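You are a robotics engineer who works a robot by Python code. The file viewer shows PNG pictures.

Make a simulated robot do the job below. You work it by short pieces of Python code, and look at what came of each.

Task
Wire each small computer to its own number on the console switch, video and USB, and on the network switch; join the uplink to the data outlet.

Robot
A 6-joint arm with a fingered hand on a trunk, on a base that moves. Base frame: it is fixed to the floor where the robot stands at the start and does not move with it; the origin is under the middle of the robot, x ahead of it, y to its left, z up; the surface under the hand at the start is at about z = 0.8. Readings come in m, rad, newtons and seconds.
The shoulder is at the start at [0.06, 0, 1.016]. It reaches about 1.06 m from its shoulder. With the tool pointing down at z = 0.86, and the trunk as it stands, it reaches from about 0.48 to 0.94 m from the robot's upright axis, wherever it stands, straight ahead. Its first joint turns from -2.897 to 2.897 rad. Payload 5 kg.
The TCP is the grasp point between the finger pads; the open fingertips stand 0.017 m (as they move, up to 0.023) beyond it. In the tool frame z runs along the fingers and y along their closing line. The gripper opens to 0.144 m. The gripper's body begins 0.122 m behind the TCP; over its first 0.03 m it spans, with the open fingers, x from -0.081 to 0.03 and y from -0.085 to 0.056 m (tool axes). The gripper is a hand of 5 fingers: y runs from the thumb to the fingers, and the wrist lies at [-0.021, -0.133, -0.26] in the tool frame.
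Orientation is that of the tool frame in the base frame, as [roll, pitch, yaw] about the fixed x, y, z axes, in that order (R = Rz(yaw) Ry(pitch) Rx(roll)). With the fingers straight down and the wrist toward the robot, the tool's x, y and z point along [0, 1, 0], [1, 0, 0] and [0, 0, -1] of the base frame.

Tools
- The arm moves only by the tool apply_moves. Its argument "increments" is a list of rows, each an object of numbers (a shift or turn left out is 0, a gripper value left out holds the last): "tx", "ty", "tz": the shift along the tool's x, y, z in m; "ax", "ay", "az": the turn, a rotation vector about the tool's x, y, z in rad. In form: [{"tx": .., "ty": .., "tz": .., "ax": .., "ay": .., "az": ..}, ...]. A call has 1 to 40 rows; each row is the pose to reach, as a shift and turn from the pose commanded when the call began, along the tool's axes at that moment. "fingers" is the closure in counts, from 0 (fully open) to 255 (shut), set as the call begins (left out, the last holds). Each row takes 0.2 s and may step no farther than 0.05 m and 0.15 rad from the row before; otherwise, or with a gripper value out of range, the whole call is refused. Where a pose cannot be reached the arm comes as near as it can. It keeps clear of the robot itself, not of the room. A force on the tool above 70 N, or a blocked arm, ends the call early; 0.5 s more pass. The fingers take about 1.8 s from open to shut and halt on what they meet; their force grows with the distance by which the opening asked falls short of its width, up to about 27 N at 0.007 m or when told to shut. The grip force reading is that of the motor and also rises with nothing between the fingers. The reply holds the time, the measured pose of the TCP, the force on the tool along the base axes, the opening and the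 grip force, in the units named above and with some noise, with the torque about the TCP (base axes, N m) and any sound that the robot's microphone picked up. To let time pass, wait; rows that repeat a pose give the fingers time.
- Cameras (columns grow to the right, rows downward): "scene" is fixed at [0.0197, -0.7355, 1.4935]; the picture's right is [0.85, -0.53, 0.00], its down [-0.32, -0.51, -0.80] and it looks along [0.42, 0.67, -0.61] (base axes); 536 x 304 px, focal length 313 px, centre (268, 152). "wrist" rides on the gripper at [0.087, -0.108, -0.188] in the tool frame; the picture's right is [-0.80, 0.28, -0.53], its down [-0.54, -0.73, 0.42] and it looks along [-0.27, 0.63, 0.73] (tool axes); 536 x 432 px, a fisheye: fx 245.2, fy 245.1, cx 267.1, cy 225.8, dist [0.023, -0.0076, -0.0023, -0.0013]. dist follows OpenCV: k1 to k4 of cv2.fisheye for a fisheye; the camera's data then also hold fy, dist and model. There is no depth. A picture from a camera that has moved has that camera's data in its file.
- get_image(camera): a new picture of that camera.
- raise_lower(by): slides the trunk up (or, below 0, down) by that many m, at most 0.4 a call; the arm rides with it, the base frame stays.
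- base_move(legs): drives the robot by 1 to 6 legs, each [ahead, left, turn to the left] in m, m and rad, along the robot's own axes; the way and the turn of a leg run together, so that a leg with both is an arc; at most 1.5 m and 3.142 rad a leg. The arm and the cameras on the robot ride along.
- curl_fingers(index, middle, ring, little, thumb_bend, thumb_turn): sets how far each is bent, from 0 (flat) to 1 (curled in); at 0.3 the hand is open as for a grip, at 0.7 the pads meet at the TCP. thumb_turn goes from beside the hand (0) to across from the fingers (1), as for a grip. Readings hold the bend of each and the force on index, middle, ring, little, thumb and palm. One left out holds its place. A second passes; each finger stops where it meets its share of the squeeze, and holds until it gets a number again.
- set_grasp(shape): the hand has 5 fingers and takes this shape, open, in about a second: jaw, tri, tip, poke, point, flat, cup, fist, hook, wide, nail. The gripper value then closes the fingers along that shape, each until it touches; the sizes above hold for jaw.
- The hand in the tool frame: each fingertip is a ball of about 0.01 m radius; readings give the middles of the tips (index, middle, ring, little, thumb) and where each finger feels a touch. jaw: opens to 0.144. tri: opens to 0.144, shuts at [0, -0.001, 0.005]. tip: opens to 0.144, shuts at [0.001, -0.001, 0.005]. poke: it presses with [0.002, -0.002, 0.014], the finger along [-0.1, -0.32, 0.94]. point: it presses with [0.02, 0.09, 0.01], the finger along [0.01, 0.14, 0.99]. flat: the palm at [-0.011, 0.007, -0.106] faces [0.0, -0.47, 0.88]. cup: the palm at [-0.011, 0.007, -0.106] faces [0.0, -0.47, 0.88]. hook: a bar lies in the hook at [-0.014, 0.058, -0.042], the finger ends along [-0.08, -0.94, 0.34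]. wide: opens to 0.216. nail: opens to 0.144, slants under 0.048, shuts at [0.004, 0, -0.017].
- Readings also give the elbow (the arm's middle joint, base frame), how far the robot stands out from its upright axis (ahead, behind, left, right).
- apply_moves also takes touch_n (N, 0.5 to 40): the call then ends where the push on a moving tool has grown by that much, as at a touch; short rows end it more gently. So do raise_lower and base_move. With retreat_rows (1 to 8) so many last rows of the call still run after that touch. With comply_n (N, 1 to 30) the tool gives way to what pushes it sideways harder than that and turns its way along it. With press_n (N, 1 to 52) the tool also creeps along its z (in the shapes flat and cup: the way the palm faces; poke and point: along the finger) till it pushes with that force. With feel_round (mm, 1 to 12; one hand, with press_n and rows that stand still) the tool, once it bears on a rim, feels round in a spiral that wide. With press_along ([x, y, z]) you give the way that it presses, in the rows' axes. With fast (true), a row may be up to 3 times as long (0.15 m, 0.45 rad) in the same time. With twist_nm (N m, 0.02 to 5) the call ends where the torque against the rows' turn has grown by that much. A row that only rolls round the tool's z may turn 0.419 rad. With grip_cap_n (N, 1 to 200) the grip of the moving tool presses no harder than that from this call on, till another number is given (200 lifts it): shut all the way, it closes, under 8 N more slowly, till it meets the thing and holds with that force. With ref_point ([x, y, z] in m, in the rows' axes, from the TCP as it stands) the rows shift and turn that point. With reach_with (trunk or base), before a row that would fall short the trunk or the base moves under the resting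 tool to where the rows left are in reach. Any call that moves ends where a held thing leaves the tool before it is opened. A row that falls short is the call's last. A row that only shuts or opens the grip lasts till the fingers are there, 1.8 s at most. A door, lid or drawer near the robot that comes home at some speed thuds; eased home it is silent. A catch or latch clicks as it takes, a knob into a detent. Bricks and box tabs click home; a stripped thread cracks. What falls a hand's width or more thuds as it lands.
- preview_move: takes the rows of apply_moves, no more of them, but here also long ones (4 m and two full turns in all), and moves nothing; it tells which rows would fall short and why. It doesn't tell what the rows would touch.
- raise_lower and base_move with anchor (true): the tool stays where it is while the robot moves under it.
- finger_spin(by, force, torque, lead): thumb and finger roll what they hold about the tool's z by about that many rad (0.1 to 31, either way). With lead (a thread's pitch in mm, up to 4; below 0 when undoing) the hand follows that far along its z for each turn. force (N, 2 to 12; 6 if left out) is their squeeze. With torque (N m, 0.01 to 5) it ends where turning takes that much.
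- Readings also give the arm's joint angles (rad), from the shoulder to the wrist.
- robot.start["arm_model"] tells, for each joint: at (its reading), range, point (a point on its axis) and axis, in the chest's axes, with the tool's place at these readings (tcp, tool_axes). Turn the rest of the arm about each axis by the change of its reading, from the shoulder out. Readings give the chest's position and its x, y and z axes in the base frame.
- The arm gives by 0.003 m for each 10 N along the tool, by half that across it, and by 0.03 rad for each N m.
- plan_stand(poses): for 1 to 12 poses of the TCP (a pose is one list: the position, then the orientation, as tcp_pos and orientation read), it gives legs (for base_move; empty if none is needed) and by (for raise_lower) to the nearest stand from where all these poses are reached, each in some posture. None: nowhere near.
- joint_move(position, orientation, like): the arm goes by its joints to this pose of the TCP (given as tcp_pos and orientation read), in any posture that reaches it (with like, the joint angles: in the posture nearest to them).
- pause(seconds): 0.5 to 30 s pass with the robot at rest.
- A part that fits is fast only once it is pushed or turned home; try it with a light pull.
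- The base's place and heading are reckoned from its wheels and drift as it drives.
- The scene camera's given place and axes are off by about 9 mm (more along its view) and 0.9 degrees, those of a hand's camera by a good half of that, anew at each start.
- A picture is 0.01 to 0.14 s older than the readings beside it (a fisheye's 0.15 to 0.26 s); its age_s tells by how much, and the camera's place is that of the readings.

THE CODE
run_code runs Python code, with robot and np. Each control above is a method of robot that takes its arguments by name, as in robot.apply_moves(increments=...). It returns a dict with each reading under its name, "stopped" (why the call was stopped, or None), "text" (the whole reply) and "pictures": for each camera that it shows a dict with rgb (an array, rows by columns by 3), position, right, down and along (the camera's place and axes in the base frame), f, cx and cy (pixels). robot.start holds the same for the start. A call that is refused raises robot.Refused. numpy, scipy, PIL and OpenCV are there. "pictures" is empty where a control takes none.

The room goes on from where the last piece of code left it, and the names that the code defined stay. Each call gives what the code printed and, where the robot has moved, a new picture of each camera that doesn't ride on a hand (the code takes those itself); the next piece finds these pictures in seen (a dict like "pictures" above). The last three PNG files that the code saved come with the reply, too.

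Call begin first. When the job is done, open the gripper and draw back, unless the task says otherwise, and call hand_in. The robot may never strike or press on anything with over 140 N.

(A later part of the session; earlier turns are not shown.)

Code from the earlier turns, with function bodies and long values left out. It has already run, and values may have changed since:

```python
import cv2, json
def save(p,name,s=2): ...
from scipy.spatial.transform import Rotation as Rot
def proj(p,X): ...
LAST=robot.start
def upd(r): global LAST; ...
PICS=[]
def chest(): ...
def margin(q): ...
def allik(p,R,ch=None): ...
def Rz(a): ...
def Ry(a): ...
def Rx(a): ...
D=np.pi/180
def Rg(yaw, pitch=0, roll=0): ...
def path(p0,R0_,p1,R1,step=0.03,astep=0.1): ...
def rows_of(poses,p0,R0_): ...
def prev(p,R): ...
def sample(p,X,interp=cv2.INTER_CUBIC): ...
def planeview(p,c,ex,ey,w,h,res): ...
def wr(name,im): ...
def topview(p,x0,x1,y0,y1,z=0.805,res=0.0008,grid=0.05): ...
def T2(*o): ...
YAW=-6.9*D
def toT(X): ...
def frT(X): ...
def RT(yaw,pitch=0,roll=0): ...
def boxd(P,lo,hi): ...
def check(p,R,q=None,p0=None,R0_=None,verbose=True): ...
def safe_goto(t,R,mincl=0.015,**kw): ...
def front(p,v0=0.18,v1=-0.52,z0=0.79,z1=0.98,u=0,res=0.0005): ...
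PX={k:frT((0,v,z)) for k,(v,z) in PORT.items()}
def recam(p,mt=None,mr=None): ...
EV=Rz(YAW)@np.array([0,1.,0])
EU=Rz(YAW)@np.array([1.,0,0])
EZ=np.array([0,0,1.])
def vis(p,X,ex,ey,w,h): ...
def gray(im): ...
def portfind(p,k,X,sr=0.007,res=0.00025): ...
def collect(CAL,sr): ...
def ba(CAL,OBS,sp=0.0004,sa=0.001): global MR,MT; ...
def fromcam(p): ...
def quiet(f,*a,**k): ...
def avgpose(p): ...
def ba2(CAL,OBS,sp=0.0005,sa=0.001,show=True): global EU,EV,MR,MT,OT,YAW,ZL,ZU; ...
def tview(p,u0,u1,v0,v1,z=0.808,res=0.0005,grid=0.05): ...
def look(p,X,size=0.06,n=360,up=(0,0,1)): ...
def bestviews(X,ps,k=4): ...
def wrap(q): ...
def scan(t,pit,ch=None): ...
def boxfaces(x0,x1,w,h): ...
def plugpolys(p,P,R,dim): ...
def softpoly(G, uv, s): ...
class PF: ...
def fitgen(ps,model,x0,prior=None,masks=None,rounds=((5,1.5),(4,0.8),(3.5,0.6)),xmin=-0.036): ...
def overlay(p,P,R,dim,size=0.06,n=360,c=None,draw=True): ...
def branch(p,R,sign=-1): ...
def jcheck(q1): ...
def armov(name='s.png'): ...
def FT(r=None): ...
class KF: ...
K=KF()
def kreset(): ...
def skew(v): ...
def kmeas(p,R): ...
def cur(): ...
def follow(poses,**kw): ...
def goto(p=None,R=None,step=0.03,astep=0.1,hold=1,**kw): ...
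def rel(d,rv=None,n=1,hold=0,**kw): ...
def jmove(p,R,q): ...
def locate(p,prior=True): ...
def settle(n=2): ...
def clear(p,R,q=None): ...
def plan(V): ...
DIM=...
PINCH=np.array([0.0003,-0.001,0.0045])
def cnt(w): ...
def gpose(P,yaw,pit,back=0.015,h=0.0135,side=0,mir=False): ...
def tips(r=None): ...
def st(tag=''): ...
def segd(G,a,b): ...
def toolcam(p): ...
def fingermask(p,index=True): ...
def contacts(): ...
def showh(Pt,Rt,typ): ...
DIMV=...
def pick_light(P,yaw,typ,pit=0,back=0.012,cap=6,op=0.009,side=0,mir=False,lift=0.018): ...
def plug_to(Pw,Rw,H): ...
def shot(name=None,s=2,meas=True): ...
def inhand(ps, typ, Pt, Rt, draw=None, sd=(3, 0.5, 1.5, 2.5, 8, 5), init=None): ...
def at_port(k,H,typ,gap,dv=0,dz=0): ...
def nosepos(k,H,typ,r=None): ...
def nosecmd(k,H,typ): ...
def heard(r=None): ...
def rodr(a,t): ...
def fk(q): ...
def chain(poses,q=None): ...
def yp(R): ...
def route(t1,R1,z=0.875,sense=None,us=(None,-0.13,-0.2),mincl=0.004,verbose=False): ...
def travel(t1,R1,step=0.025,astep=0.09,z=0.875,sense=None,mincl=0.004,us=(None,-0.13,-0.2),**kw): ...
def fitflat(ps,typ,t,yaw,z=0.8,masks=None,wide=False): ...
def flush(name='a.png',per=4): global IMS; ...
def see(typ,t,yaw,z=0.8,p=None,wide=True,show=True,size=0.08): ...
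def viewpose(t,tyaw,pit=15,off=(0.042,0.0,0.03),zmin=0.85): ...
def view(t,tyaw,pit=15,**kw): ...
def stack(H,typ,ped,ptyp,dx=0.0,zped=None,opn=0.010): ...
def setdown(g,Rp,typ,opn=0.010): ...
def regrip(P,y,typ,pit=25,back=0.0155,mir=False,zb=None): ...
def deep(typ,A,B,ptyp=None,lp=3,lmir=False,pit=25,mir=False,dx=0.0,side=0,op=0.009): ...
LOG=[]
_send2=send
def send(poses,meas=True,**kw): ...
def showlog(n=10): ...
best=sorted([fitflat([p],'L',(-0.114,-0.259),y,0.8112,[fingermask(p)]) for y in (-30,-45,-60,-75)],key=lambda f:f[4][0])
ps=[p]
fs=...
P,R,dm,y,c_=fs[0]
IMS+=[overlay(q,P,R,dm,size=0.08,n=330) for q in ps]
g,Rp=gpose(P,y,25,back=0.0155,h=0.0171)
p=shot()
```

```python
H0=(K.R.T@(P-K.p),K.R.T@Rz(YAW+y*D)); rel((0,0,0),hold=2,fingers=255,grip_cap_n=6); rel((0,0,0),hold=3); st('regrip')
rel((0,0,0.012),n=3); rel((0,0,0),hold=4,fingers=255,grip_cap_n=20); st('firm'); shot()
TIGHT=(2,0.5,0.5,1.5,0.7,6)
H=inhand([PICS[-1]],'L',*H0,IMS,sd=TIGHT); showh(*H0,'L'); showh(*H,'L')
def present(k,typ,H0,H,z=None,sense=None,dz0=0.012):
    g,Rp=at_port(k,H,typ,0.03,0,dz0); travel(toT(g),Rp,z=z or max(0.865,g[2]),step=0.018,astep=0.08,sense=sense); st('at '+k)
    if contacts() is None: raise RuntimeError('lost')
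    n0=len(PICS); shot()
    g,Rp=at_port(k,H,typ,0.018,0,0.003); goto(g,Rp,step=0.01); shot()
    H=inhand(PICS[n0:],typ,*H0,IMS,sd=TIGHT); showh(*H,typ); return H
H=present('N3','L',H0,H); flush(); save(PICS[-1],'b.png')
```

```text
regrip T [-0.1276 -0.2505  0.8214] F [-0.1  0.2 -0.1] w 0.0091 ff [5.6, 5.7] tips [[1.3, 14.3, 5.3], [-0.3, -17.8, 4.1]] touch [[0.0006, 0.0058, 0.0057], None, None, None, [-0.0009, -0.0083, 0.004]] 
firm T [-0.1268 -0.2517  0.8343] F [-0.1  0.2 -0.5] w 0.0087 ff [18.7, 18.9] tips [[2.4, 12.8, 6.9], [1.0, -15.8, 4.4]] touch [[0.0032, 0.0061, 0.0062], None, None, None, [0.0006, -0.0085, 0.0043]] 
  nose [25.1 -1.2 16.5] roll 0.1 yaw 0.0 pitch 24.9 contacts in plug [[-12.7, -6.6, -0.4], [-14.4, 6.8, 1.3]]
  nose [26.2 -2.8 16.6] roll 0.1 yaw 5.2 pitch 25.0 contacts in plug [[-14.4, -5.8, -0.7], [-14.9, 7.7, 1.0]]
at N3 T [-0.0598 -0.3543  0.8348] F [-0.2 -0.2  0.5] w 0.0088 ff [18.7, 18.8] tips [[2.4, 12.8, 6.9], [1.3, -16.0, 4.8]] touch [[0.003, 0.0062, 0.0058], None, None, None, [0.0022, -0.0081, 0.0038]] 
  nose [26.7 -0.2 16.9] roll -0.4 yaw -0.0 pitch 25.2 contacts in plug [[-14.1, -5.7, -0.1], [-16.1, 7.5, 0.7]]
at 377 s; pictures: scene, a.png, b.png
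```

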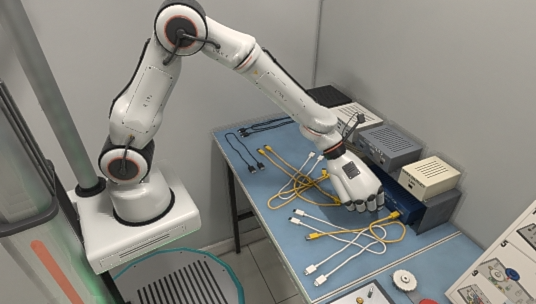

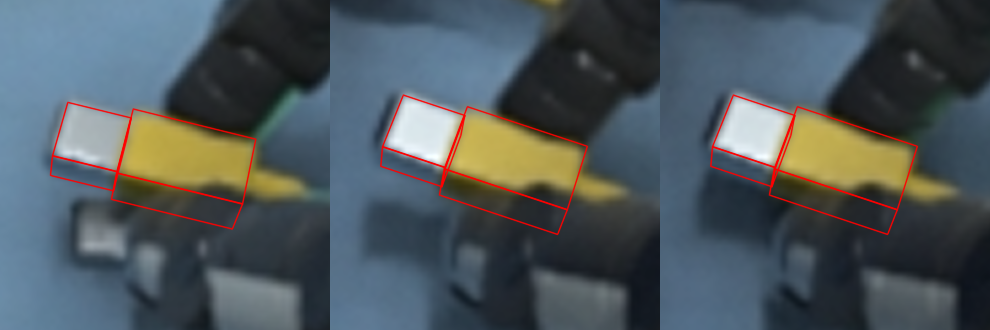

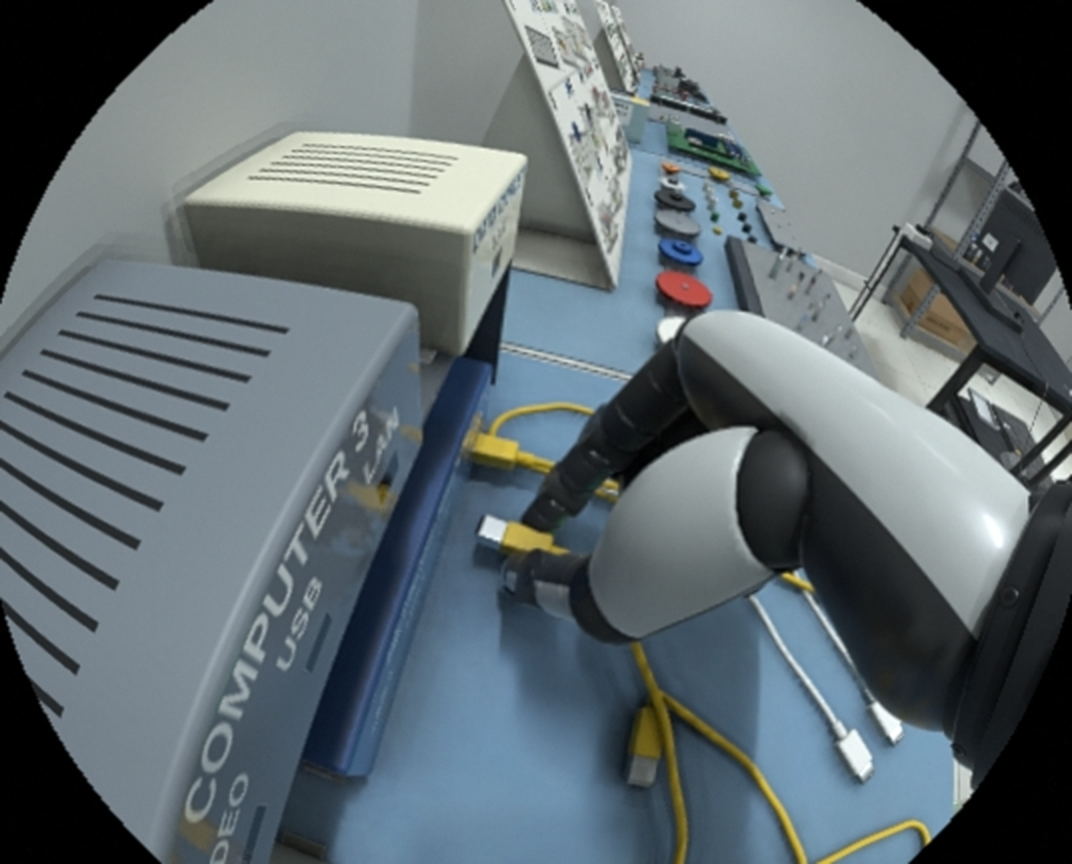

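```python
def push(k,H,typ,dv=0,dz=0,fmax=9,verbose=True,step=0.0015):
    g,Rp=at_port(k,H,typ,0.004,dv,dz); goto(g,Rp,step=0.005,astep=0.04); settle(2); goto(g,Rp); snap=False
    rel((0.0025,0,0),hold=1,meas=False)
    for i in range(int(0.026/step)):
        rel((step,0,0),hold=2,meas=False); f=FT(); h=heard()
        if verbose: print(np.round(nosecmd(k,H,typ),1),np.round(nosepos(k,H,typ),1),np.round(f,1),h)
        snap|=bool(h)
        if f[0]<-fmax or LAST['stopped']: break
    return snap
sn=push('N3',H,'L'); p=shot(); IMS.append(overlay(toolcam(p),*H,DIMV['L'],size=0.06,n=330)); flush(); st()
```

```text
[0.1 0.  0.1] [-0.3 -0.  -1.2] [-0.6  0.3 -0.4] []
[1.6 0.  0.1] [ 1.8 -0.2 -0.2] [-1.9 -1.2 -0.8] []
[3.1 0.  0.1] [2.2 0.9 0.2] [-3.8 -1.4 -1.2] []
[4.6 0.  0.1] [ 4.   0.8 -1.5] [-4.3 -0.7 -1. ] []
[6.1 0.  0.1] [ 5.6 -0.8 -2.2] [-4.9 -1.5 -0.2] []
[7.6 0.  0.1] [ 6.2 -0.9 -2.3] [-6.1 -0.9 -0.2] []
[9.1 0.  0.1] [ 6.6  0.3 -0.8] [-7.5 -1.1 -0.2] []
[10.6  0.   0.1] [ 7.4 -0.5 -1.1] [-8.5 -1.4  0.2] []
[12.1  0.   0.1] [ 9.6  0.  -0.2] [-10.2  -1.6  -0.5] []
 T [-0.0218 -0.3549  0.8232] F [-10.   -1.5  -0.5] w 0.0087 ff [20.1, 18.6] tips [[2.4, 12.8, 6.9], [0.7, -15.9, 3.9]] touch [[0.0035, 0.006, 0.0061], None, None, None, [0.0007, -0.0081, 0.004]]
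at 389 s; pictures: scene, a.png
```

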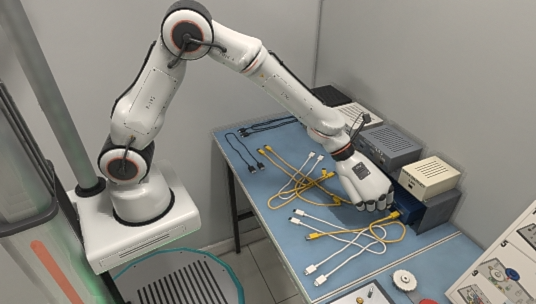

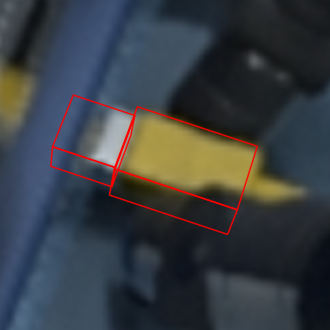

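```python
def push_on(k,H,typ,fmax=15,step=0.0012,n=14,verbose=True,after=9):
    snap=False
    for i in range(n):
        f=FT(); lat=np.clip(f[1:]*0.0003,-0.0005,0.0005)*(np.abs(f[1:])>0.6)
        rel((step,*lat),hold=2,meas=False); f=FT(); h=heard(); snap|=bool(h)
        if verbose: print(np.round(nosecmd(k,H,typ),1),np.round(nosepos(k,H,typ),1),np.round(f,1),h)
        if f[0]<-fmax or LAST['stopped'] or (snap and f[0]<-after): break
    return snap
sn=push_on('N3',H,'L'); p=shot(); IMS.append(overlay(toolcam(p),*H,DIMV['L'],size=0.06,n=330)); flush(); st()
```

```text
[13.3 -0.5  0.1] [ 8.9 -0.3 -1. ] [-11.7  -0.4  -0.2] []
[14.5 -0.5  0.1] [11.   0.4 -0.6] [-8.7 -0.1 -0.1] ['heard: snap']
[15.7 -0.5  0.1] [12.9 -1.5 -1.4] [-10.5  -0.4   0.6] []
 T [-0.0185 -0.3565  0.8221] F [-10.3  -0.7  -0. ] w 0.0087 ff [19.7, 19.0] tips [[2.4, 12.8, 6.9], [2.2, -15.3, 3.3]] touch [[0.0027, 0.0053, 0.0062], None, None, None, [0.0016, -0.008, 0.0037]]
at 392 s; pictures: scene, a.png
```

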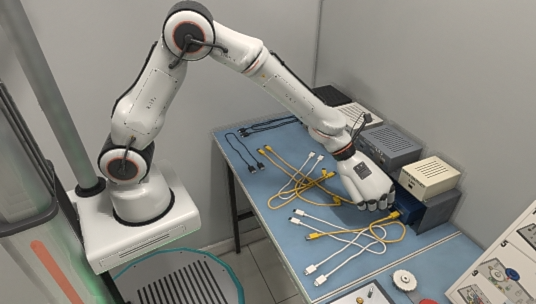

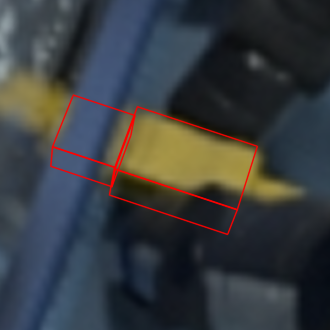

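```python
def finish(k,H,typ,fhome=12.5,pull=2.5,up=(-0.012,0,0.04)):
    for i in range(4):
        if FT()[0]<-fhome: break
        rel((0.001,0,0),hold=2,meas=False)
    print('home',np.round(nosepos(k,H,typ),1),np.round(FT(),1),heard())
    for i in range(14):
        f=FT(); lat=np.clip(f[1:]*0.0003,-0.0005,0.0005)*(np.abs(f[1:])>0.6)
        rel((-0.002 if f[0]<-5 else -0.0008,*lat),hold=2,meas=False)
        if heard(): print(heard())
        if FT()[0]>pull: break
    print('pull',np.round(nosepos(k,H,typ),1),np.round(FT(),1))
    rel((0.0012,0,0),hold=1,meas=False); rel((0,0,0),hold=3,fingers=cnt(DIM[typ][1]+0.007)); rel((-0.003,0,0.012),n=2); rel(np.array(up)-[-0.003,0,0.012],n=2,hold=1)
def survey(t=(-0.2,-0.33,0.95),u=(-0.36,0.0),v=(-0.5,0.27),res=0.0006,name='a.png',ty=90,pit=0,roll=15):
    travel(t,RT(ty,pit),z=0.9)
    if roll: safe_goto(t,RT(ty,pit,roll))
    p=shot(); wr(name,tview(PICS[-1],*u,*v,res=res,z=0.805))
    if roll: safe_goto(t,RT(ty,pit))
    return p
finish('N3',H,'L'); p=survey((-0.19,-0.42,0.93),v=(-0.5,0.1),res=0.0005)
```

```text
home [13.6 -0.5  0.4] [-14.3   0.6  -0.7] []
pull [10.8 -0.2  0.1] [ 3.7 -0.2  0.3]
at 411 s; pictures: scene, a.png
```

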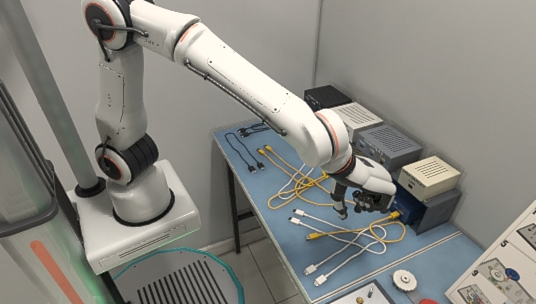

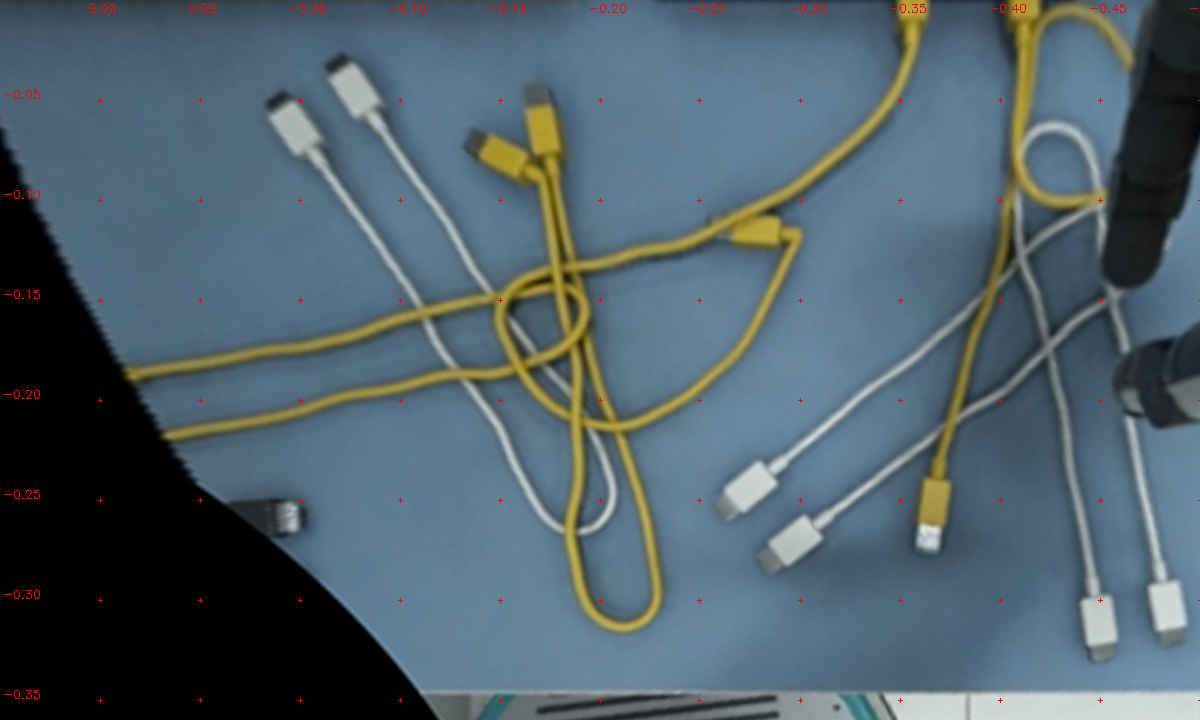

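```python
p=view((-0.265,-0.345),150); A=see('L',(-0.262,-0.365),175,p=p); B=see('U',(-0.277,-0.287),131,p=p); flush(); print(LAST['joint angles'])
```

```text
see L [-0.2633 -0.3647  0.8056] yaw 172.6 [0.13]
see U [-0.278  -0.2883  0.804 ] yaw 128.9 [0.11]
[0.923, 0.66, 0.0, 1.443, -0.01, 1.794, -2.489]
at 416 s; pictures: scene, a.png
```

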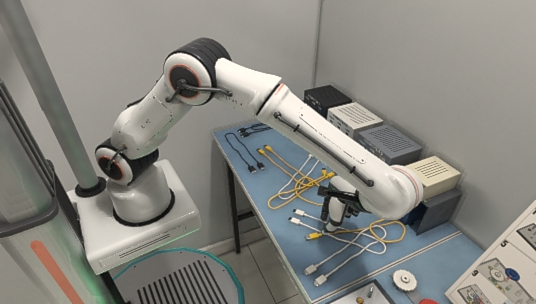

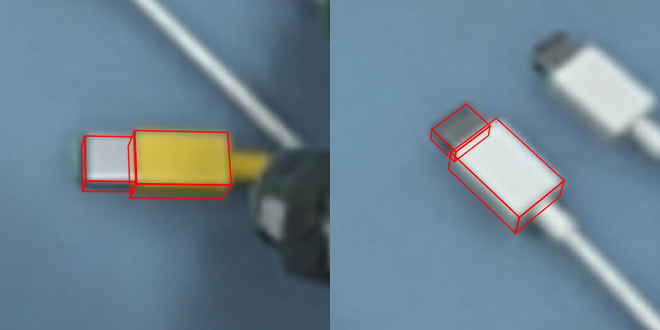

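```python
H=pick_light(*A,'L',pit=3,back=0.0155,cap=5)
Pw,yb,g,Rp=stack(H,'L',B,'U'); shot(); H2=inhand([PICS[-1]],'L',*H,IMS,sd=(1.5,0.7,0.7,2,2.5,5)); showh(*H,'L'); showh(*H2,'L')
showlog(12); flush()
```

```text
closed T [-0.2479 -0.3677  0.8183] F [-0.2 -0.4  1.2] w 0.006 ff [6.9, 6.0] tips [[0.5, 14.5, 6.0], [-0.5, -17.0, 4.6]] touch [[0.0014, 0.0069, 0.0084], None, None, None, [0.0006, -0.008, 0.0074]] 
lifted T [-0.2473 -0.3658  0.8352] F [ 0.  -0.2  0. ] w 0.0055 ff [5.7, 5.5] tips [[0.5, 14.5, 6.0], [0.1, -16.6, 5.8]] touch [[0.0005, 0.0066, 0.0066], None, None, None, [-0.0003, -0.0083, 0.0072]] 
NO ROUTE [-0.2677 -0.3002  0.8362] (np.float64(128.92133086221253), np.float64(2.9561724329633927))
Traceback (most recent call last):
  File "code56", line 3, in <module>
    Pw,yb,g,Rp=stack(H,'L',B,'U'); shot(); H2=inhand([PICS[-1]],'L',*H,IMS,sd=(1.5,0.7,0.7,2,2.5,5)); showh(*H,'L'); showh(*H2,'L')
               ~~~~~^^^^^^^^^^^^^
  File "code46", line 29, in stack
    else: travel(toT(g+[0,0,0.01]),Rp,z=0.86,step=0.015,astep=0.07)
          ~~~~~~^^^^^^^^^^^^^^^^^^^^^^^^^^^^^^^^^^^^^^^^^^^^^^^^^^^
  File "code44", line 41, in travel
    if ps is None: print('NO ROUTE',t1,yp(R1)); raise RuntimeError('no route')
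                                                ^^^^^^^^^^^^^^^^^^^^^^^^^^^^^^
RuntimeError: no route
at 425 s; pictures: scene
```

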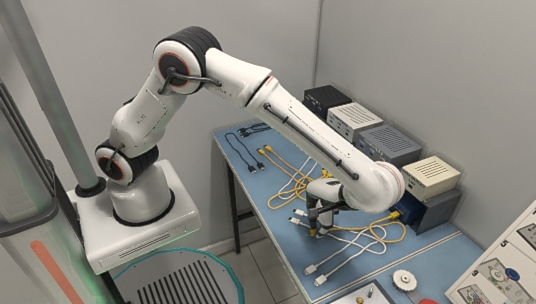

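```python
print(LAST['joint angles'])
import inspect
def route(t1,R1,z=0.875,sense=None,us=(None,-0.13,-0.2),mincl=0.004,verbose=False):
    p0,R0_=cur(); t0=toT(p0); t1=np.array(t1,float); y0,a0=yp(R0_); y1,a1=yp(R1); dy=(y1-y0+180)%360-180
    dys=[dy]+([dy-360*np.sign(dy)] if abs(dy)>60 else []); m0=margin(np.array(LAST['joint angles'])); c0=clear(p0,R0_)
    if sense: dys=[d for d in dys if d*sense>0]
    for mreq in (0.1,0.03):
     for d in dys:
      for um in us:
        for pm in (None,10,-5,-25,40):
            n=max(2,int(np.ceil(abs(d)/35))); ps=[]
            if t0[2]<z-0.003: ps.append((frT((t0[0],t0[1],z)),R0_))
            za=max(t0[2],z);zb=max(t1[2],z)
            for k in range(1,n+1):
                s=k/n; w=0 if k==n else 1; t=t0+(t1-t0)*s; t[2]=za+(zb-za)*s
                if um is not None and w: t[0]=um
                ps.append((frT(t),R1 if k==n else RT(y0+d*s,a0+(a1-a0)*s if pm is None else pm)))
            if t1[2]<z-0.001: ps.append((frT(t1),R1))
            q,M,J,E,C=chain(ps); ok=M>max(0.01,min(mreq,m0-0.04)) and J<0.25 and E<0.002 and all(C[k]>=min(mincl,c0[k]-0.001) for k in C)
            if verbose: print(round(d),um,pm,np.round(q,2),round(M,2),round(J,2),C)
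            if ok: return ps
    return None
Pw,yb,g,Rp=stack(H,'L',B,'U'); shot(); H2=inhand([PICS[-1]],'L',*H,IMS,sd=(1.5,0.7,0.7,2,2.5,5)); showh(*H,'L'); showh(*H2,'L')
showlog(12); flush()
```

```text
[0.915, 0.586, 0.0, 1.571, -0.073, 1.761, -2.923]
  nose [27.1 -0.6 14. ] roll 0.0 yaw 0.0 pitch 3.0 contacts in plug [[-14.1, -7.4, 4.6], [-16.3, 7.6, 4.7]]
  nose [28.  -0.4 13.8] roll -0.1 yaw -2.4 pitch 1.6 contacts in plug [[-14.6, -8.3, 4.9], [-17.5, 6.5, 5.1]]
415.0 [-222.7 -369.9  851.2] [-0.7  0.9  0.2] [-0.3  0.3  0.1] [0.6 0.8 0. ] 0.0 0.0 1.0149 {} []
415.6 [-223.  -369.5  849.8] [ 1.1  0.4 -0.8] [ 0.3  0.1 -0.2] [-0.6  0.1 -0.6] 0.0 0.0 1.0149 {} []
417.7 [-247.3 -365.8  841.5] [-0.1  0.3  0.3] [-0.   0.1  0.2] [ 0.5 -0.4  0.7] 0.0 0.1 1.0148 {'fingers': 212, 'grip_cap_n': 5} []
418.9 [-247.3 -365.8  820.5] [-1.   0.5  0.3] [-0.4  0.2  0.2] [ 0.1 -0.3 -0.3] 0.0 0.0 1.0149 {'touch_n': 4} []
420.9 [-247.3 -365.8  813.5] [-0.7 -1.9  4.5] [-0.2  0.1  4.5] [-0.2  1.1  0.2] 0.4 0.0 1.0148 {'touch_n': 2.5} []
422.6 [-247.5 -365.6  817.6] [-0.4 -2.1  0.7] [-0.1 -0.6  0.6] [0.2 0.3 1. ] 6.8 5.9 1.0149 {'fingers': 255, 'grip_cap_n': 5} []
423.4 [-247.7 -366.3  818.2] [-0.2 -1.5  0.1] [0. 0. 0.] [-0.2 -0.4  1.2] 6.9 6.0 1.0149 {} []
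424.8 [-247.7 -366.3  836.2] [ 0.3  0.4 -1. ] [ 0.1  0.1 -0.5] [ 0.  -0.2  0. ] 5.7 5.5 1.0149 {} []
428.4 [-267.7 -300.2  836.2] [ 0.3 -0.2 -1. ] [ 0.1 -0.2 -0.7] [ 0.  -0.3  0.4] 5.6 5.3 1.0149 {} []
429.1 [-267.7 -300.2  831.2] [-2.3  0.6  1.2] [-0.9  0.2  0.5] [ 0.2 -0.1 -0.6] 5.6 5.4 1.0149 {} []
429.7 [-268.6 -300.   833.2] [0.3 1.  1.8] [0.1 0.3 0.6] [-0.6 -0.3  0.1] 5.6 5.3 1.0149 {} []
430.1 [-268.5 -299.7  832.3] [ 0.2  1.  -1.1] [ 0.   0.2 -0.3] [ 0.6  0.2 -0.5] 5.5 5.3 1.0148 {} []
at 431 s; pictures: scene, a.png
```

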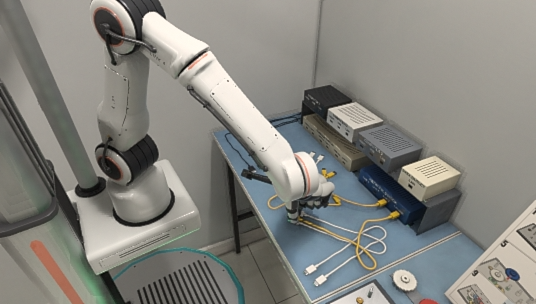

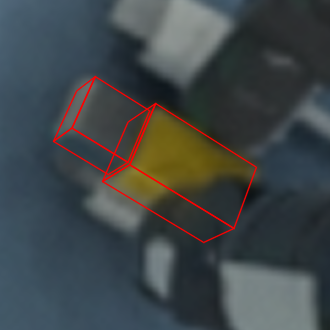

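```python
def slide(H,typ,Pw,yb,pit=25,mir=False,cap=2.5,verbose=True):
    Rb=Rz(YAW+yb*D); g,Rp=plug_to(Pw,Rb,H); goto(g+[0,0,0.0005],Rp,step=0.002,hold=2); rel((0,0,0),hold=1,fingers=255,grip_cap_n=cap)
    c=K.p+K.R@PINCH; h=max(Pw[2]+0.0003,0.8+0.0116*np.cos(pit*D)+0.008*np.sin(pit*D)+0.001); z0=c[2]; y0,a0=yp(K.R); a1=-pit if mir else pit
    n=int(np.ceil((z0-h)/0.0015)); zs=np.linspace(z0,h,n+1)[1:]; 
    for i,z in enumerate(zs):
        R=RT(y0,a0+(a1-a0)*(i+1)/n); cc=np.r_[c[:2],z]; p0,R0_=cur(); ps=path(p0,R0_,cc-R@PINCH,R,0.002,0.05); send(ps+[ps[-1]]*2,meas=False)
        if verbose: st('z%.4f'%z)
        if FT()[2]>22 or LAST['stopped']: print('too hard',LAST['stopped']); break
    return c,h
c,h=slide(H,'L',Pw,yb); p=shot(); IMS.append(overlay(p,Pw,Rz(YAW+yb*D),DIMV['L'],size=0.06,n=330)); flush()
```

```text
z0.8206 T [-0.2676 -0.3015  0.8265] F [0.3 0.6 3.8] w 0.0045 ff [4.7, 4.3] tips [[1.0, 14.4, 7.2], [0.7, -17.1, 4.4]] touch [[0.0006, 0.0061, 0.0067], None, None, None, [-0.0003, -0.0085, 0.0072]] 
z0.8192 T [-0.2672 -0.3011  0.8258] F [-0.9 -0.6  5.9] w 0.0046 ff [4.4, 5.6] tips [[1.0, 14.4, 7.2], [0.7, -17.1, 4.4]] touch [[0.0009, 0.006, 0.0066], None, None, None, [0.0, -0.0072, 0.0078]] 
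z0.8178 T [-0.2655 -0.3015  0.8244] F [-0.3 -0.7  5.8] w 0.0063 ff [4.6, 4.8] tips [[0.4, 13.1, 5.7], [0.7, -17.1, 4.4]] touch [[0.0025, 0.0058, 0.0058], None, None, None, [0.0008, -0.0083, 0.0047]] 
z0.8163 T [-0.2654 -0.3015  0.8231] F [0.6 0.2 5.2] w 0.0064 ff [5.3, 4.6] tips [[0.4, 13.1, 5.7], [0.7, -17.1, 4.4]] touch [[0.0021, 0.0062, 0.0055], None, None, None, [0.0012, -0.0081, 0.0049]] 
z0.8149 T [-0.2648 -0.3027  0.8201] F [-0.1  0.   5.8] w 0.0064 ff [5.1, 4.8] tips [[0.4, 13.1, 5.7], [0.7, -17.1, 4.4]] touch [[0.0018, 0.0059, 0.0056], None, None, None, [0.0017, -0.0085, 0.0051]]
at 438 s; pictures: scene, a.png
```

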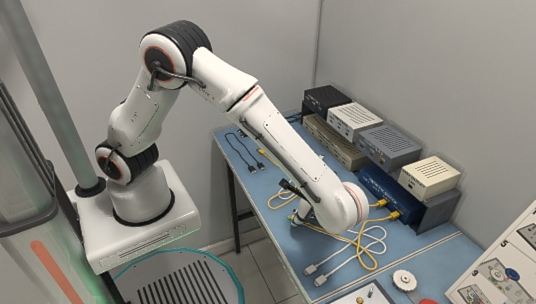

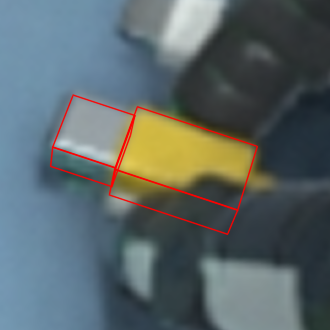

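```python
def after_slide(typ,Pw,yb,cap=20):
    rel((0,0,-0.0008),hold=2,meas=False); rel((0,0,0),hold=1,fingers=255,grip_cap_n=6); zs=[];fs=[]
    for i in range(12):
        rel((0,0,0.0006),hold=2,meas=False); zs.append(LAST['tcp_pos'][2]); fs.append(FT()[2])
        if FT()[2]<0.7: break
    p=shot(); P,y=see(typ,toT(Pw)[:2],yb,z=Pw[2]-DIM[typ][2]/2,p=p,wide=False,size=0.06)
    print('unload',np.round(fs,1),np.round(zs,4),K.p[2])
    H0=(K.R.T@(P-K.p),K.R.T@Rz(YAW+y*D)); showh(*H0,typ)
    rel((0,0,0.012),n=3); rel((0,0,0),hold=4,fingers=255,grip_cap_n=cap); st('firm')
    if contacts() is None: raise RuntimeError('lost')
    shot(); H=inhand([PICS[-1]],typ,*H0,IMS,sd=TIGHT); showh(*H,typ); return H0,H
H0,H=after_slide('L',Pw,yb)
try: H=present('OUT','L',H0,H,z=0.90,sense=-1,dz0=0.005); save(PICS[-1],'b.png')
finally: flush()
```

```text
see L [-0.2795 -0.2886  0.8136] yaw 133.0 [0.27]
unload [6.6 6.3 4.6 2.8 3.  2.6 0.9 0.3] [0.8203 0.8203 0.8205 0.8215 0.8215 0.821  0.8216 0.8219] 0.8222085315450957
  nose [23.4 -2.6 20.4] roll -0.2 yaw 4.1 pitch 24.9 contacts in plug [[-15.1, -6.9, 3.6], [-14.5, 7.2, 4.2]]
firm T [-0.2669 -0.3014  0.8341] F [ 0.  -0.1  0. ] w 0.0052 ff [20.9, 20.8] tips [[2.8, 12.8, 6.1], [1.4, -15.6, 4.6]] touch [[0.0035, 0.0072, 0.0065], None, None, None, [0.0006, -0.0071, 0.0046]] 
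  nose [24.4 -2.9 20.5] roll -0.3 yaw 6.6 pitch 25.0 contacts in plug [[-14.3, -7.1, 4.0], [-15.3, 7.6, 4.4]]
at OUT T [-0.0606 -0.4134  0.9444] F [ 0.2  0.8 -0.7] w 0.0042 ff [20.3, 20.3] tips [[1.0, 12.1, 5.6], [2.7, -15.4, 3.2]] touch [[0.0021, 0.007, 0.0064], None, None, None, [0.0018, -0.0078, 0.0047]] 
  nose [24.4  3.5 20.8] roll 0.0 yaw -7.6 pitch 24.9 contacts in plug [[-14.3, -6.9, 4.1], [-17.2, 7.1, 5.9]]
at 459 s; pictures: scene, b.png, a.png
```

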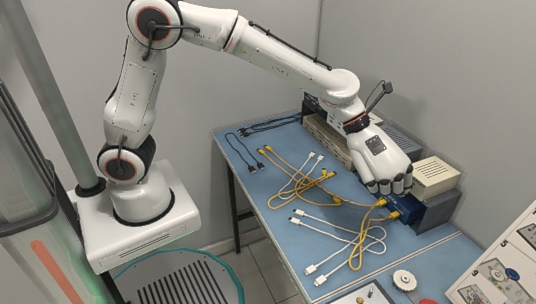

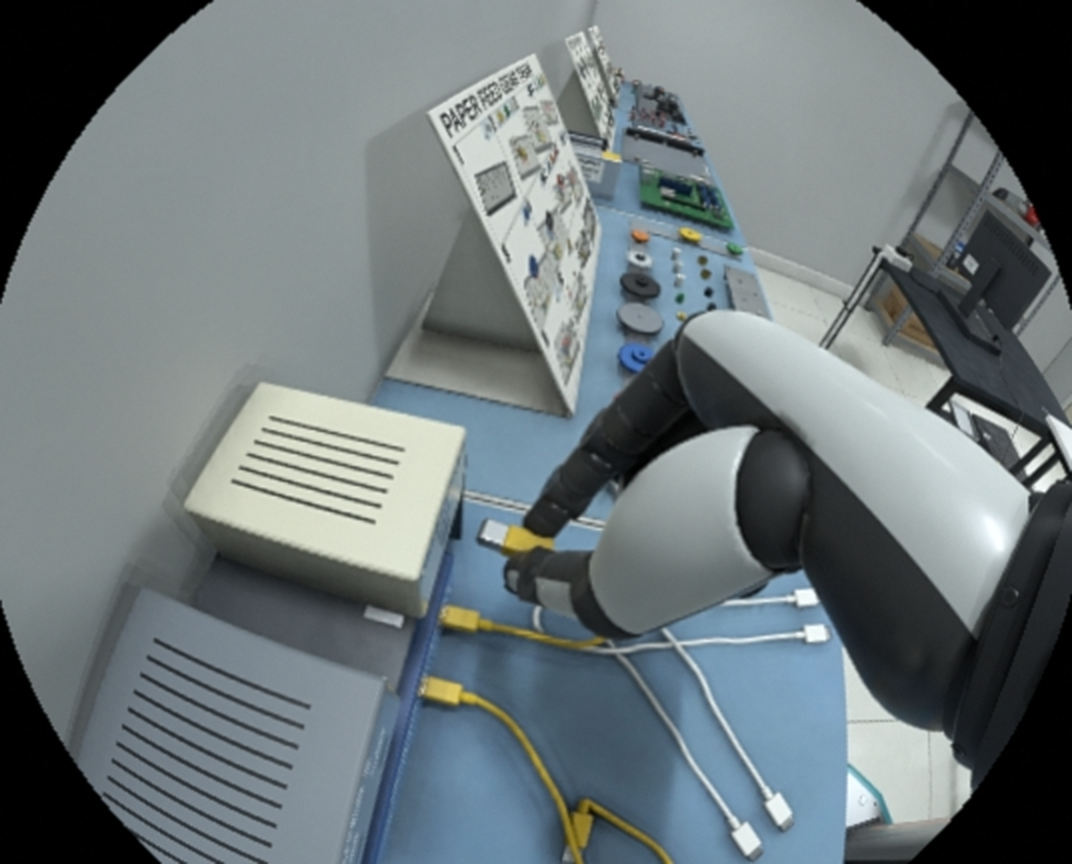

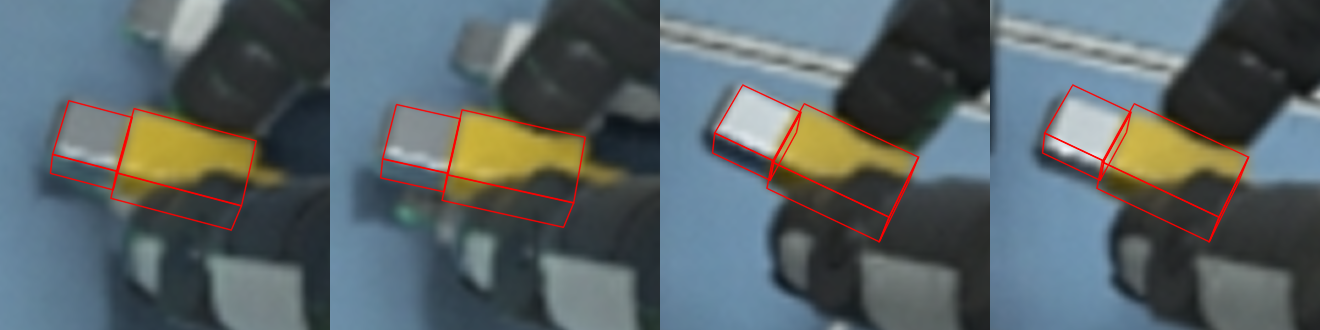

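```python
upd(robot.pause(seconds=5)); cts=[]
for i in range(4): settle(1); cts.append(np.r_[contacts()[0],contacts()[1]])
print(np.round(np.array(cts)*1e3,1)); shot(); ps=PICS[-2:]
def repitch(H,dp,bk=0.0155):
    c=H[0]-H[1][:,0]*bk; R=H[1]@Ry(dp*D); return c+R[:,0]*bk,R
for dp in (-20,-10,0,10):
    Hh=inhand(ps[-1:],'L',*repitch(H0,dp),IMS,sd=(2,0.5,0.7,1.5,0.3,10)); q=toolcam(ps[-1]); f=PF(q,*H,np.array(DIMV['L']),pad=4,mask=fingermask(ps[-1]),xmin=-0.03)
    for i in range(3): c_=f.rew(*Hh,np.array(DIMV['L']))
    print(dp,round(c_,3)); showh(*Hh,'L')
for q in [PICS[n] for n in (-4,-3,-2,-1)]: IMS.append(overlay(toolcam(q),*H,DIMV['L'],size=0.06,n=330,draw=False))
flush()
```

```text
[[ 1.9  5.3  5.7  1.7 -8.3  5. ]
 [ 1.4  6.1  6.3  2.8 -8.3  5. ]
 [ 2.   6.4  6.8  0.5 -7.8  5. ]
 [ 1.   5.5  5.4  1.1 -7.6  4.7]]
-20 0.284
  nose [28.9 -5.  11.5] roll 0.3 yaw 8.7 pitch 4.9 contacts in plug [[-16.5, -6.6, 3.0], [-15.0, 7.9, 4.5]]
-10 0.253
  nose [27.2 -2.7 16.1] roll -0.1 yaw 4.2 pitch 14.9 contacts in plug [[-15.4, -6.5, 3.0], [-15.3, 8.0, 4.5]]
0 0.29
  nose [24.4 -0.  20.3] roll -0.8 yaw -1.2 pitch 24.9 contacts in plug [[-14.1, -6.4, 3.3], [-15.6, 8.0, 4.7]]
10 0.277
  nose [22.1  2.3 24.3] roll -1.4 yaw -6.0 pitch 34.7 contacts in plug [[-14.2, -6.3, 3.3], [-17.1, 7.9, 4.6]]
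at 471 s; pictures: scene, a.png
```

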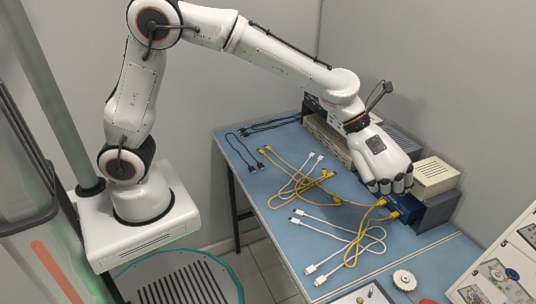

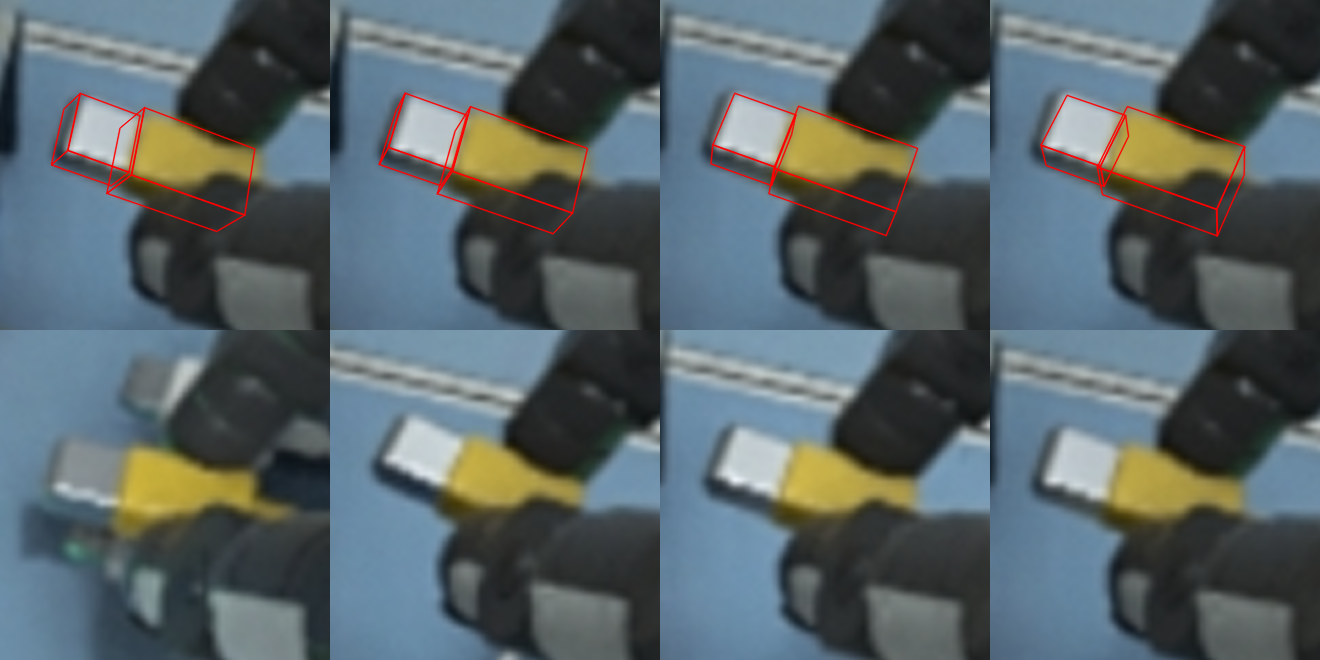

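```python
_pp=plugpolys
def plugpolys(p,P,R,dim):
    L=_pp(p,P,R,dim); Lb,Wb,Hb,Ln,Wn,Hn=dim
    X=np.array([[x,sy*(Wn/2-i),sz*(Hn/2-i)] for x,i in ((Ln-0.0002,0.0001),(Ln+0.0013,0.0008)) for sy in(-1,1) for sz in (-1,1)]); uv=proj(p,P+X@R.T)
    return [(18,uv[cv2.convexHull(uv.astype(np.float32),returnPoints=False)[:,0]])]+[l for l in L if l[0]!=10]
def _cover(s,P,R,dim):
    C=np.zeros(s.G.shape[:2]+(13,),np.float32); grp={}
    for i,uv in plugpolys(s.p,P,R,dim): grp.setdefault(i//6,[]).append((i,softpoly(s.G,uv,0.5)))
    for g,l in grp.items():
        if g==2: l=[(12,np.maximum(l[0][1],l[1][1]))]
        if g==3: l=[(10,l[0][1])]
        sm=sum(a for i,a in l); al=np.minimum(sm,1); C*=(1-al)[...,None]
        for i,a in l: C[...,i]+=a/np.maximum(sm,1)
    C=cv2.GaussianBlur(C,(0,0),s.sig*2); return C.reshape(s.h,2,s.w,2,13).mean((1,3))[s.m].astype(float)
PF.cover=_cover
DIMV['L'][3]=0.0112; DIMV['U'][3]=0.008; DIMV['V'][3]=0.0076
def align(k,typ,H0,H,dv=0,dz=0,gap=0.006,n=3,show=True):
    for it in range(n):
        g,Rp=at_port(k,H,typ,gap,dv,dz); goto(g,Rp,step=0.005,astep=0.04); settle(1); goto(g,Rp); shot(); ims=[]
        H2=inhand([PICS[-1]],typ,*H0,ims,sd=TIGHT); d=np.linalg.norm((H2[0]+H2[1][:,0]*0.01)-(H[0]+H[1][:,0]*0.01)); H=H2; showh(*H,typ)
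        if d<0.0008: break
    if show: IMS.extend(ims)
    return H
def push(k,H,typ,dv=0,dz=0,verbose=True):
    g,Rp=at_port(k,H,typ,0.0015,dv,dz); goto(g,Rp,step=0.002,astep=0.03); snap=False; rec=[]
    for i in range(24):
        f=FT(); nc=nosecmd(k,H,typ); lat=np.clip(f[1:]*0.0003,-0.0005,0.0005)*(np.abs(f[1:])>0.7)*(i>0)
        rel((0.0014,*lat),hold=2,meas=False); f=FT(); h=heard(); snap|=bool(h); npz=nosepos(k,H,typ); rec.append((npz[0],f[0]))
        if verbose: print(np.round(nosecmd(k,H,typ),1),np.round(npz,1),np.round(f,1),h or '')
        depth=npz[0]+0.15*f[0]
        if snap or LAST['stopped'] or f[0]<-16: break
        if f[0]<-6.5 and nosecmd(k,H,typ)[0]+0.55*f[0]<1.0: print('on the rim'); break
    return snap
H=align('OUT','L',H0,H); sn=push('OUT',H,'L'); p=shot(); IMS.append(overlay(toolcam(p),*H,DIMV['L'],size=0.06,n=330)); flush(); st()
```

```text
nose [25.1  0.3 20.7] roll -1.0 yaw -1.0 pitch 24.7 contacts in plug [[-14.3, -6.9, 4.1], [-15.8, 7.3, 3.8]]
  nose [24.6  1.3 20.4] roll -0.8 yaw -3.2 pitch 24.7 contacts in plug [[-14.1, -6.9, 3.6], [-16.5, 7.5, 3.8]]
  nose [24.3  0.7 20.2] roll -0.7 yaw -2.1 pitch 24.7 contacts in plug [[-15.0, -6.6, 3.0], [-16.3, 8.1, 4.5]]
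[-0.1  0.1 -0. ] [-0.1 -0.8 -0.6] [-2.1  0.4 -0.1] 
[ 1.3  0.1 -0. ] [-0.5 -0.8  0.3] [-3.8 -0.5 -0.7] 
[ 2.7  0.1 -0.2] [-0.  -1.   0.1] [-5.4 -0.8 -0.6] 
[ 4.1 -0.2 -0.2] [ 1.2 -1.  -0.7] [-7.3 -2.  -0.1] 
on the rim
 T [-0.0297 -0.4168  0.9387] F [-8.4 -2.4 -0.7] w 0.005 ff [20.5, 19.9] tips [[3.1, 13.9, 5.4], [-1.3, -15.1, 4.6]] touch [[0.0022, 0.0057, 0.0069], None, None, None, [-0.0011, -0.0069, 0.0048]]
at 485 s; pictures: scene, a.png
```

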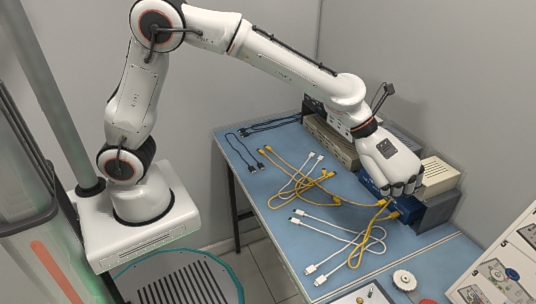

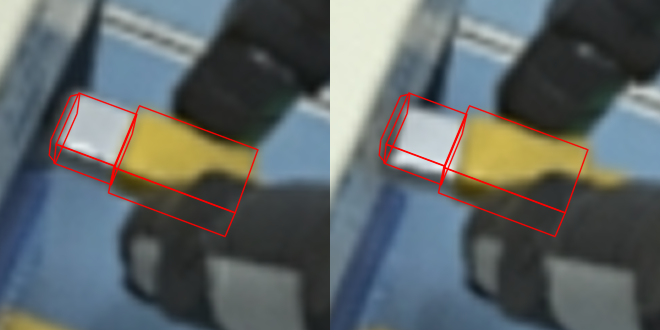

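```python
def feel(k,H,typ,w=3,f=13,dv=0,dz=0):
    g,Rp=at_port(k,H,typ,0.002,dv,dz); goto(g,Rp,step=0.003,astep=0.04)
    r=rel((0,0,0),hold=3,press_n=f,press_along=(K.R.T@EU).tolist(),feel_round=w); print('feel',r['stopped'],[l for l in r['text'].split('\n') if 'since' in l],heard(),np.round(nosepos(k,H,typ),1),np.round(FT(),1)); return bool(heard())
rel((-0.009,0,0),n=3,hold=1); H=align('OUT','L',H0,H,n=2); sn=feel('OUT',H,'L'); p=shot(); IMS.append(overlay(toolcam(p),*H,DIMV['L'],size=0.06,n=330)); flush(); st()
```

```text
nose [25.9  1.8 20.8] roll -0.0 yaw -3.6 pitch 24.8 contacts in plug [[-14.6, -5.8, 3.4], [-15.8, 8.3, 4.3]]
  nose [25.7  1.6 20.6] roll -0.5 yaw -2.9 pitch 24.7 contacts in plug [[-14.0, -5.9, 3.3], [-15.0, 7.6, 4.4]]
feel stopped in row 4: it sank and bears again, or is held from two sides; the commanded pose is now the measured one ['the tool went since the first touch: [0.0072, -0.0039, -0.0025]'] [] [ 6.8 -4.5 -4.8] [-4.7 -0.2 -0.2]
 T [-0.0246 -0.4193  0.9363] F [-6.2 -0.5  0.2] w 0.0054 ff [20.2, 21.0] tips [[3.0, 13.7, 5.8], [1.0, -15.5, 5.8]] touch [[0.0021, 0.006, 0.0065], None, None, None, [0.0005, -0.0083, 0.0048]]
at 497 s; pictures: scene, a.png
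```

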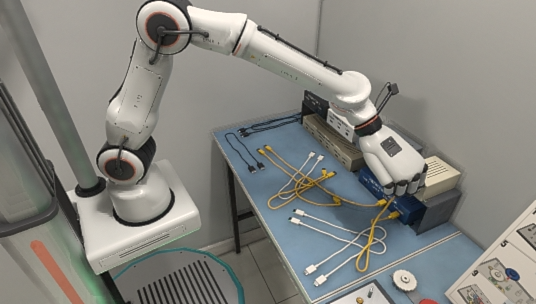

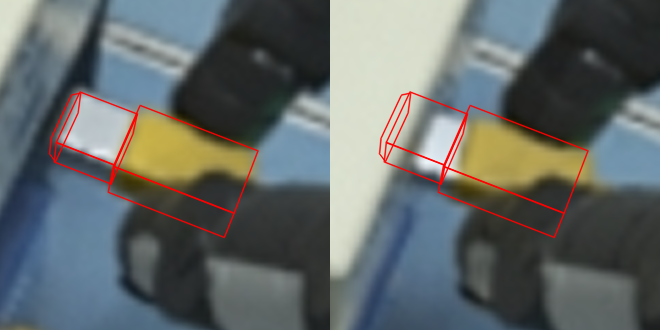

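```python
sn=push_on('OUT',H,'L'); p=shot(); IMS.append(overlay(toolcam(p),*H,DIMV['L'],size=0.06,n=330)); st()
if sn: finish('OUT',H,'L')
# how well does a free-pitch fit of the earlier pictures see the tilt?
for q in PICS[-9:-1]:
    if q.get('ct') is not None and np.linalg.norm(q['tcp']-PICS[-3]['tcp'])<0.004:
        Hh=inhand([q],'L',*H0,sd=(2,0.5,1,1.5,10,10)); e=Rot.from_matrix(np.diag([1.,-1,-1])@Hh[1]).as_euler('xzy')/D; print(q['i'],np.round((Hh[0]+Hh[1][:,0]*0.012)*1e3,1),np.round(e,1))
flush()
```

```text
[ 8.  -4.5 -4.8] [ 7.4 -3.3 -4.1] [-6.5  0.8  0.3] []
[ 9.2 -4.2 -4.8] [ 7.8 -4.2 -3.9] [-9.5  1.3  1.4] []
[10.4 -3.9 -4.4] [ 8.1 -3.9 -3.5] [-9.8  0.7  1.1] []
[11.6 -3.6 -4.1] [ 9.7 -3.8 -4. ] [-12.    0.9   0.9] []
[12.8 -3.4 -3.8] [10.  -3.9 -4. ] [-14.    1.1   1.8] []
[14.  -3.1 -3.3] [10.7 -2.8 -3.1] [-14.5   0.6   1.1] []
[15.2 -3.1 -3. ] [11.1 -2.6 -3.3] [-17.2   1.8   1.1] []
 T [-0.0205 -0.4187  0.937 ] F [-16.2   1.3   1.6] w 0.004 ff [18.5, 21.5] tips [[2.2, 12.7, 5.4], [0.4, -15.7, 4.8]] touch [[0.0022, 0.0062, 0.0063], None, None, None, [0.0011, -0.0079, 0.0045]] 
93 [26.  -0.7 19. ] [-0.8  0.9 21.3]
94 [25.4  0.6 19. ] [-1.2 -2.2 22.2]
95 [24.2  0.7 20.1] [-1.2 -2.7 25.9]
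97 [27.2  0.3 18.3] [-0.  -1.1 20.4]
98 [26.6  0.5 18.6] [-0.5 -1.3 22.2]
at 503 s; pictures: scene, a.png
```

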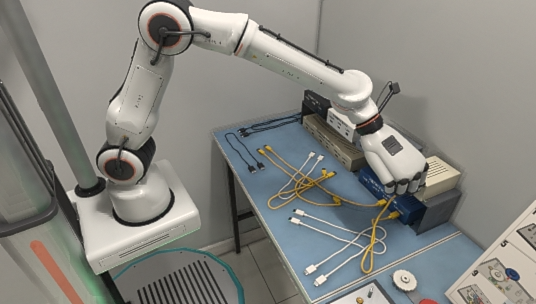

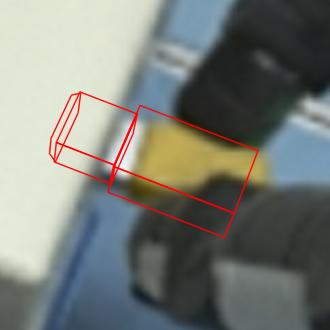

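```python
def unload():
    for i in range(10):
        f=FT()
        if f[0]>-1.5: break
        lat=np.clip(f[1:]*0.0003,-0.0005,0.0005)*(np.abs(f[1:])>0.6); rel((-0.002 if f[0]<-5 else -0.001,*lat),hold=2,meas=False)
def seeport(k,typ,out,p=None):
    p=p or shot(); dm=np.array(DIMV[typ])
    def model(x): return PX[k]-EU*(out+x[0]/1e3)+EV*x[1]/1e3+EZ*x[2]/1e3,Rz(YAW+x[3]*0.04),dm
    x,c,sd=fitgen([p],model,np.zeros(4),prior=lambda x:np.array([x[0]/4,x[1]/0.6,x[2]/0.4,x[3]/1.0]),masks=[fingermask(p)]); IMS.append(overlay(p,*model(x),size=0.06,n=330)); print('gap %.1f'%(out*1e3+x[0]),np.round(x[1:],1),c); return out+x[0]/1e3
def regrasp(k,typ,out,pit=28,mir=False,back=0.016,cap=22):
    unload(); rel((0,0,0),hold=3,fingers=cnt(DIM[typ][1]+0.007)); R=RT(180,-pit) if mir else RT(0,pit)
    g=PX[k]-EU*(out+back)-R@PINCH; goto(g,R,step=0.002,astep=0.04); settle(2); goto(g,R); out2=seeport(k,typ,out)
    if abs(out2-out)<0.004: out=out2; g=PX[k]-EU*(out+back)-R@PINCH; goto(g,R)
    H=(K.R.T@(PX[k]-EU*out-K.p),K.R.T@Rz(YAW)); rel((0,0,0),hold=3,fingers=255,grip_cap_n=cap); rel((0,0,0),hold=2); st('regrasp'); return H
H=regrasp('OUT','L',0.0045); sn=push_on('OUT',H,'L',fmax=16); st()
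if sn: finish('OUT',H,'L')
flush()
```

```text
gap 4.1 [0.1 0.  0.6] [np.float64(0.585)]
regrasp T [-0.0225 -0.416   0.9344] F [-2.  -1.3  0.2] w 0.0093 ff [20.3, 19.4] tips [[4.5, 14.4, 5.6], [-0.3, -15.6, 4.1]] touch [[0.0027, 0.0073, 0.0064], None, None, None, [0.0012, -0.0075, 0.0045]] 
[ 9.1 -0.4  0. ] [ 8.  -0.2 -0.6] [-4.2 -1.1 -0. ] []
[10.3 -0.7  0. ] [ 8.  -1.5 -0.2] [-6.5  0.2  0.1] []
[11.5 -0.7  0. ] [ 8.2 -1.7 -0.2] [-8.3  1.  -0.1] []
[12.7 -0.4  0. ] [ 8.4 -1.7 -0.3] [-11.3   1.2   0.2] []
[13.9 -0.   0. ] [ 9.4 -0.9  0.5] [-13.5   2.    0.3] []
[15.1  0.5  0. ] [ 9.5 -0.8  0.5] [-15.1   1.5   0.2] []
[16.3  0.9  0. ] [10.5 -0.5  0.3] [-14.8  -0.    0.2] ['heard: snap']
 T [-0.0198 -0.4162  0.9355] F [-14.8  -0.    0.2] w 0.0094 ff [20.7, 21.8] tips [[2.9, 13.2, 5.5], [1.2, -15.2, 4.2]] touch [[0.0029, 0.0067, 0.0053], None, None, None, [0.001, -0.0067, 0.0044]] 
home [10.5 -0.5  0.3] [-14.8  -0.    0.2] ['heard: snap']
pull [ 8.9  1.8 -1.4] [2.9 0.9 0. ]
at 532 s; pictures: scene, a.png
```

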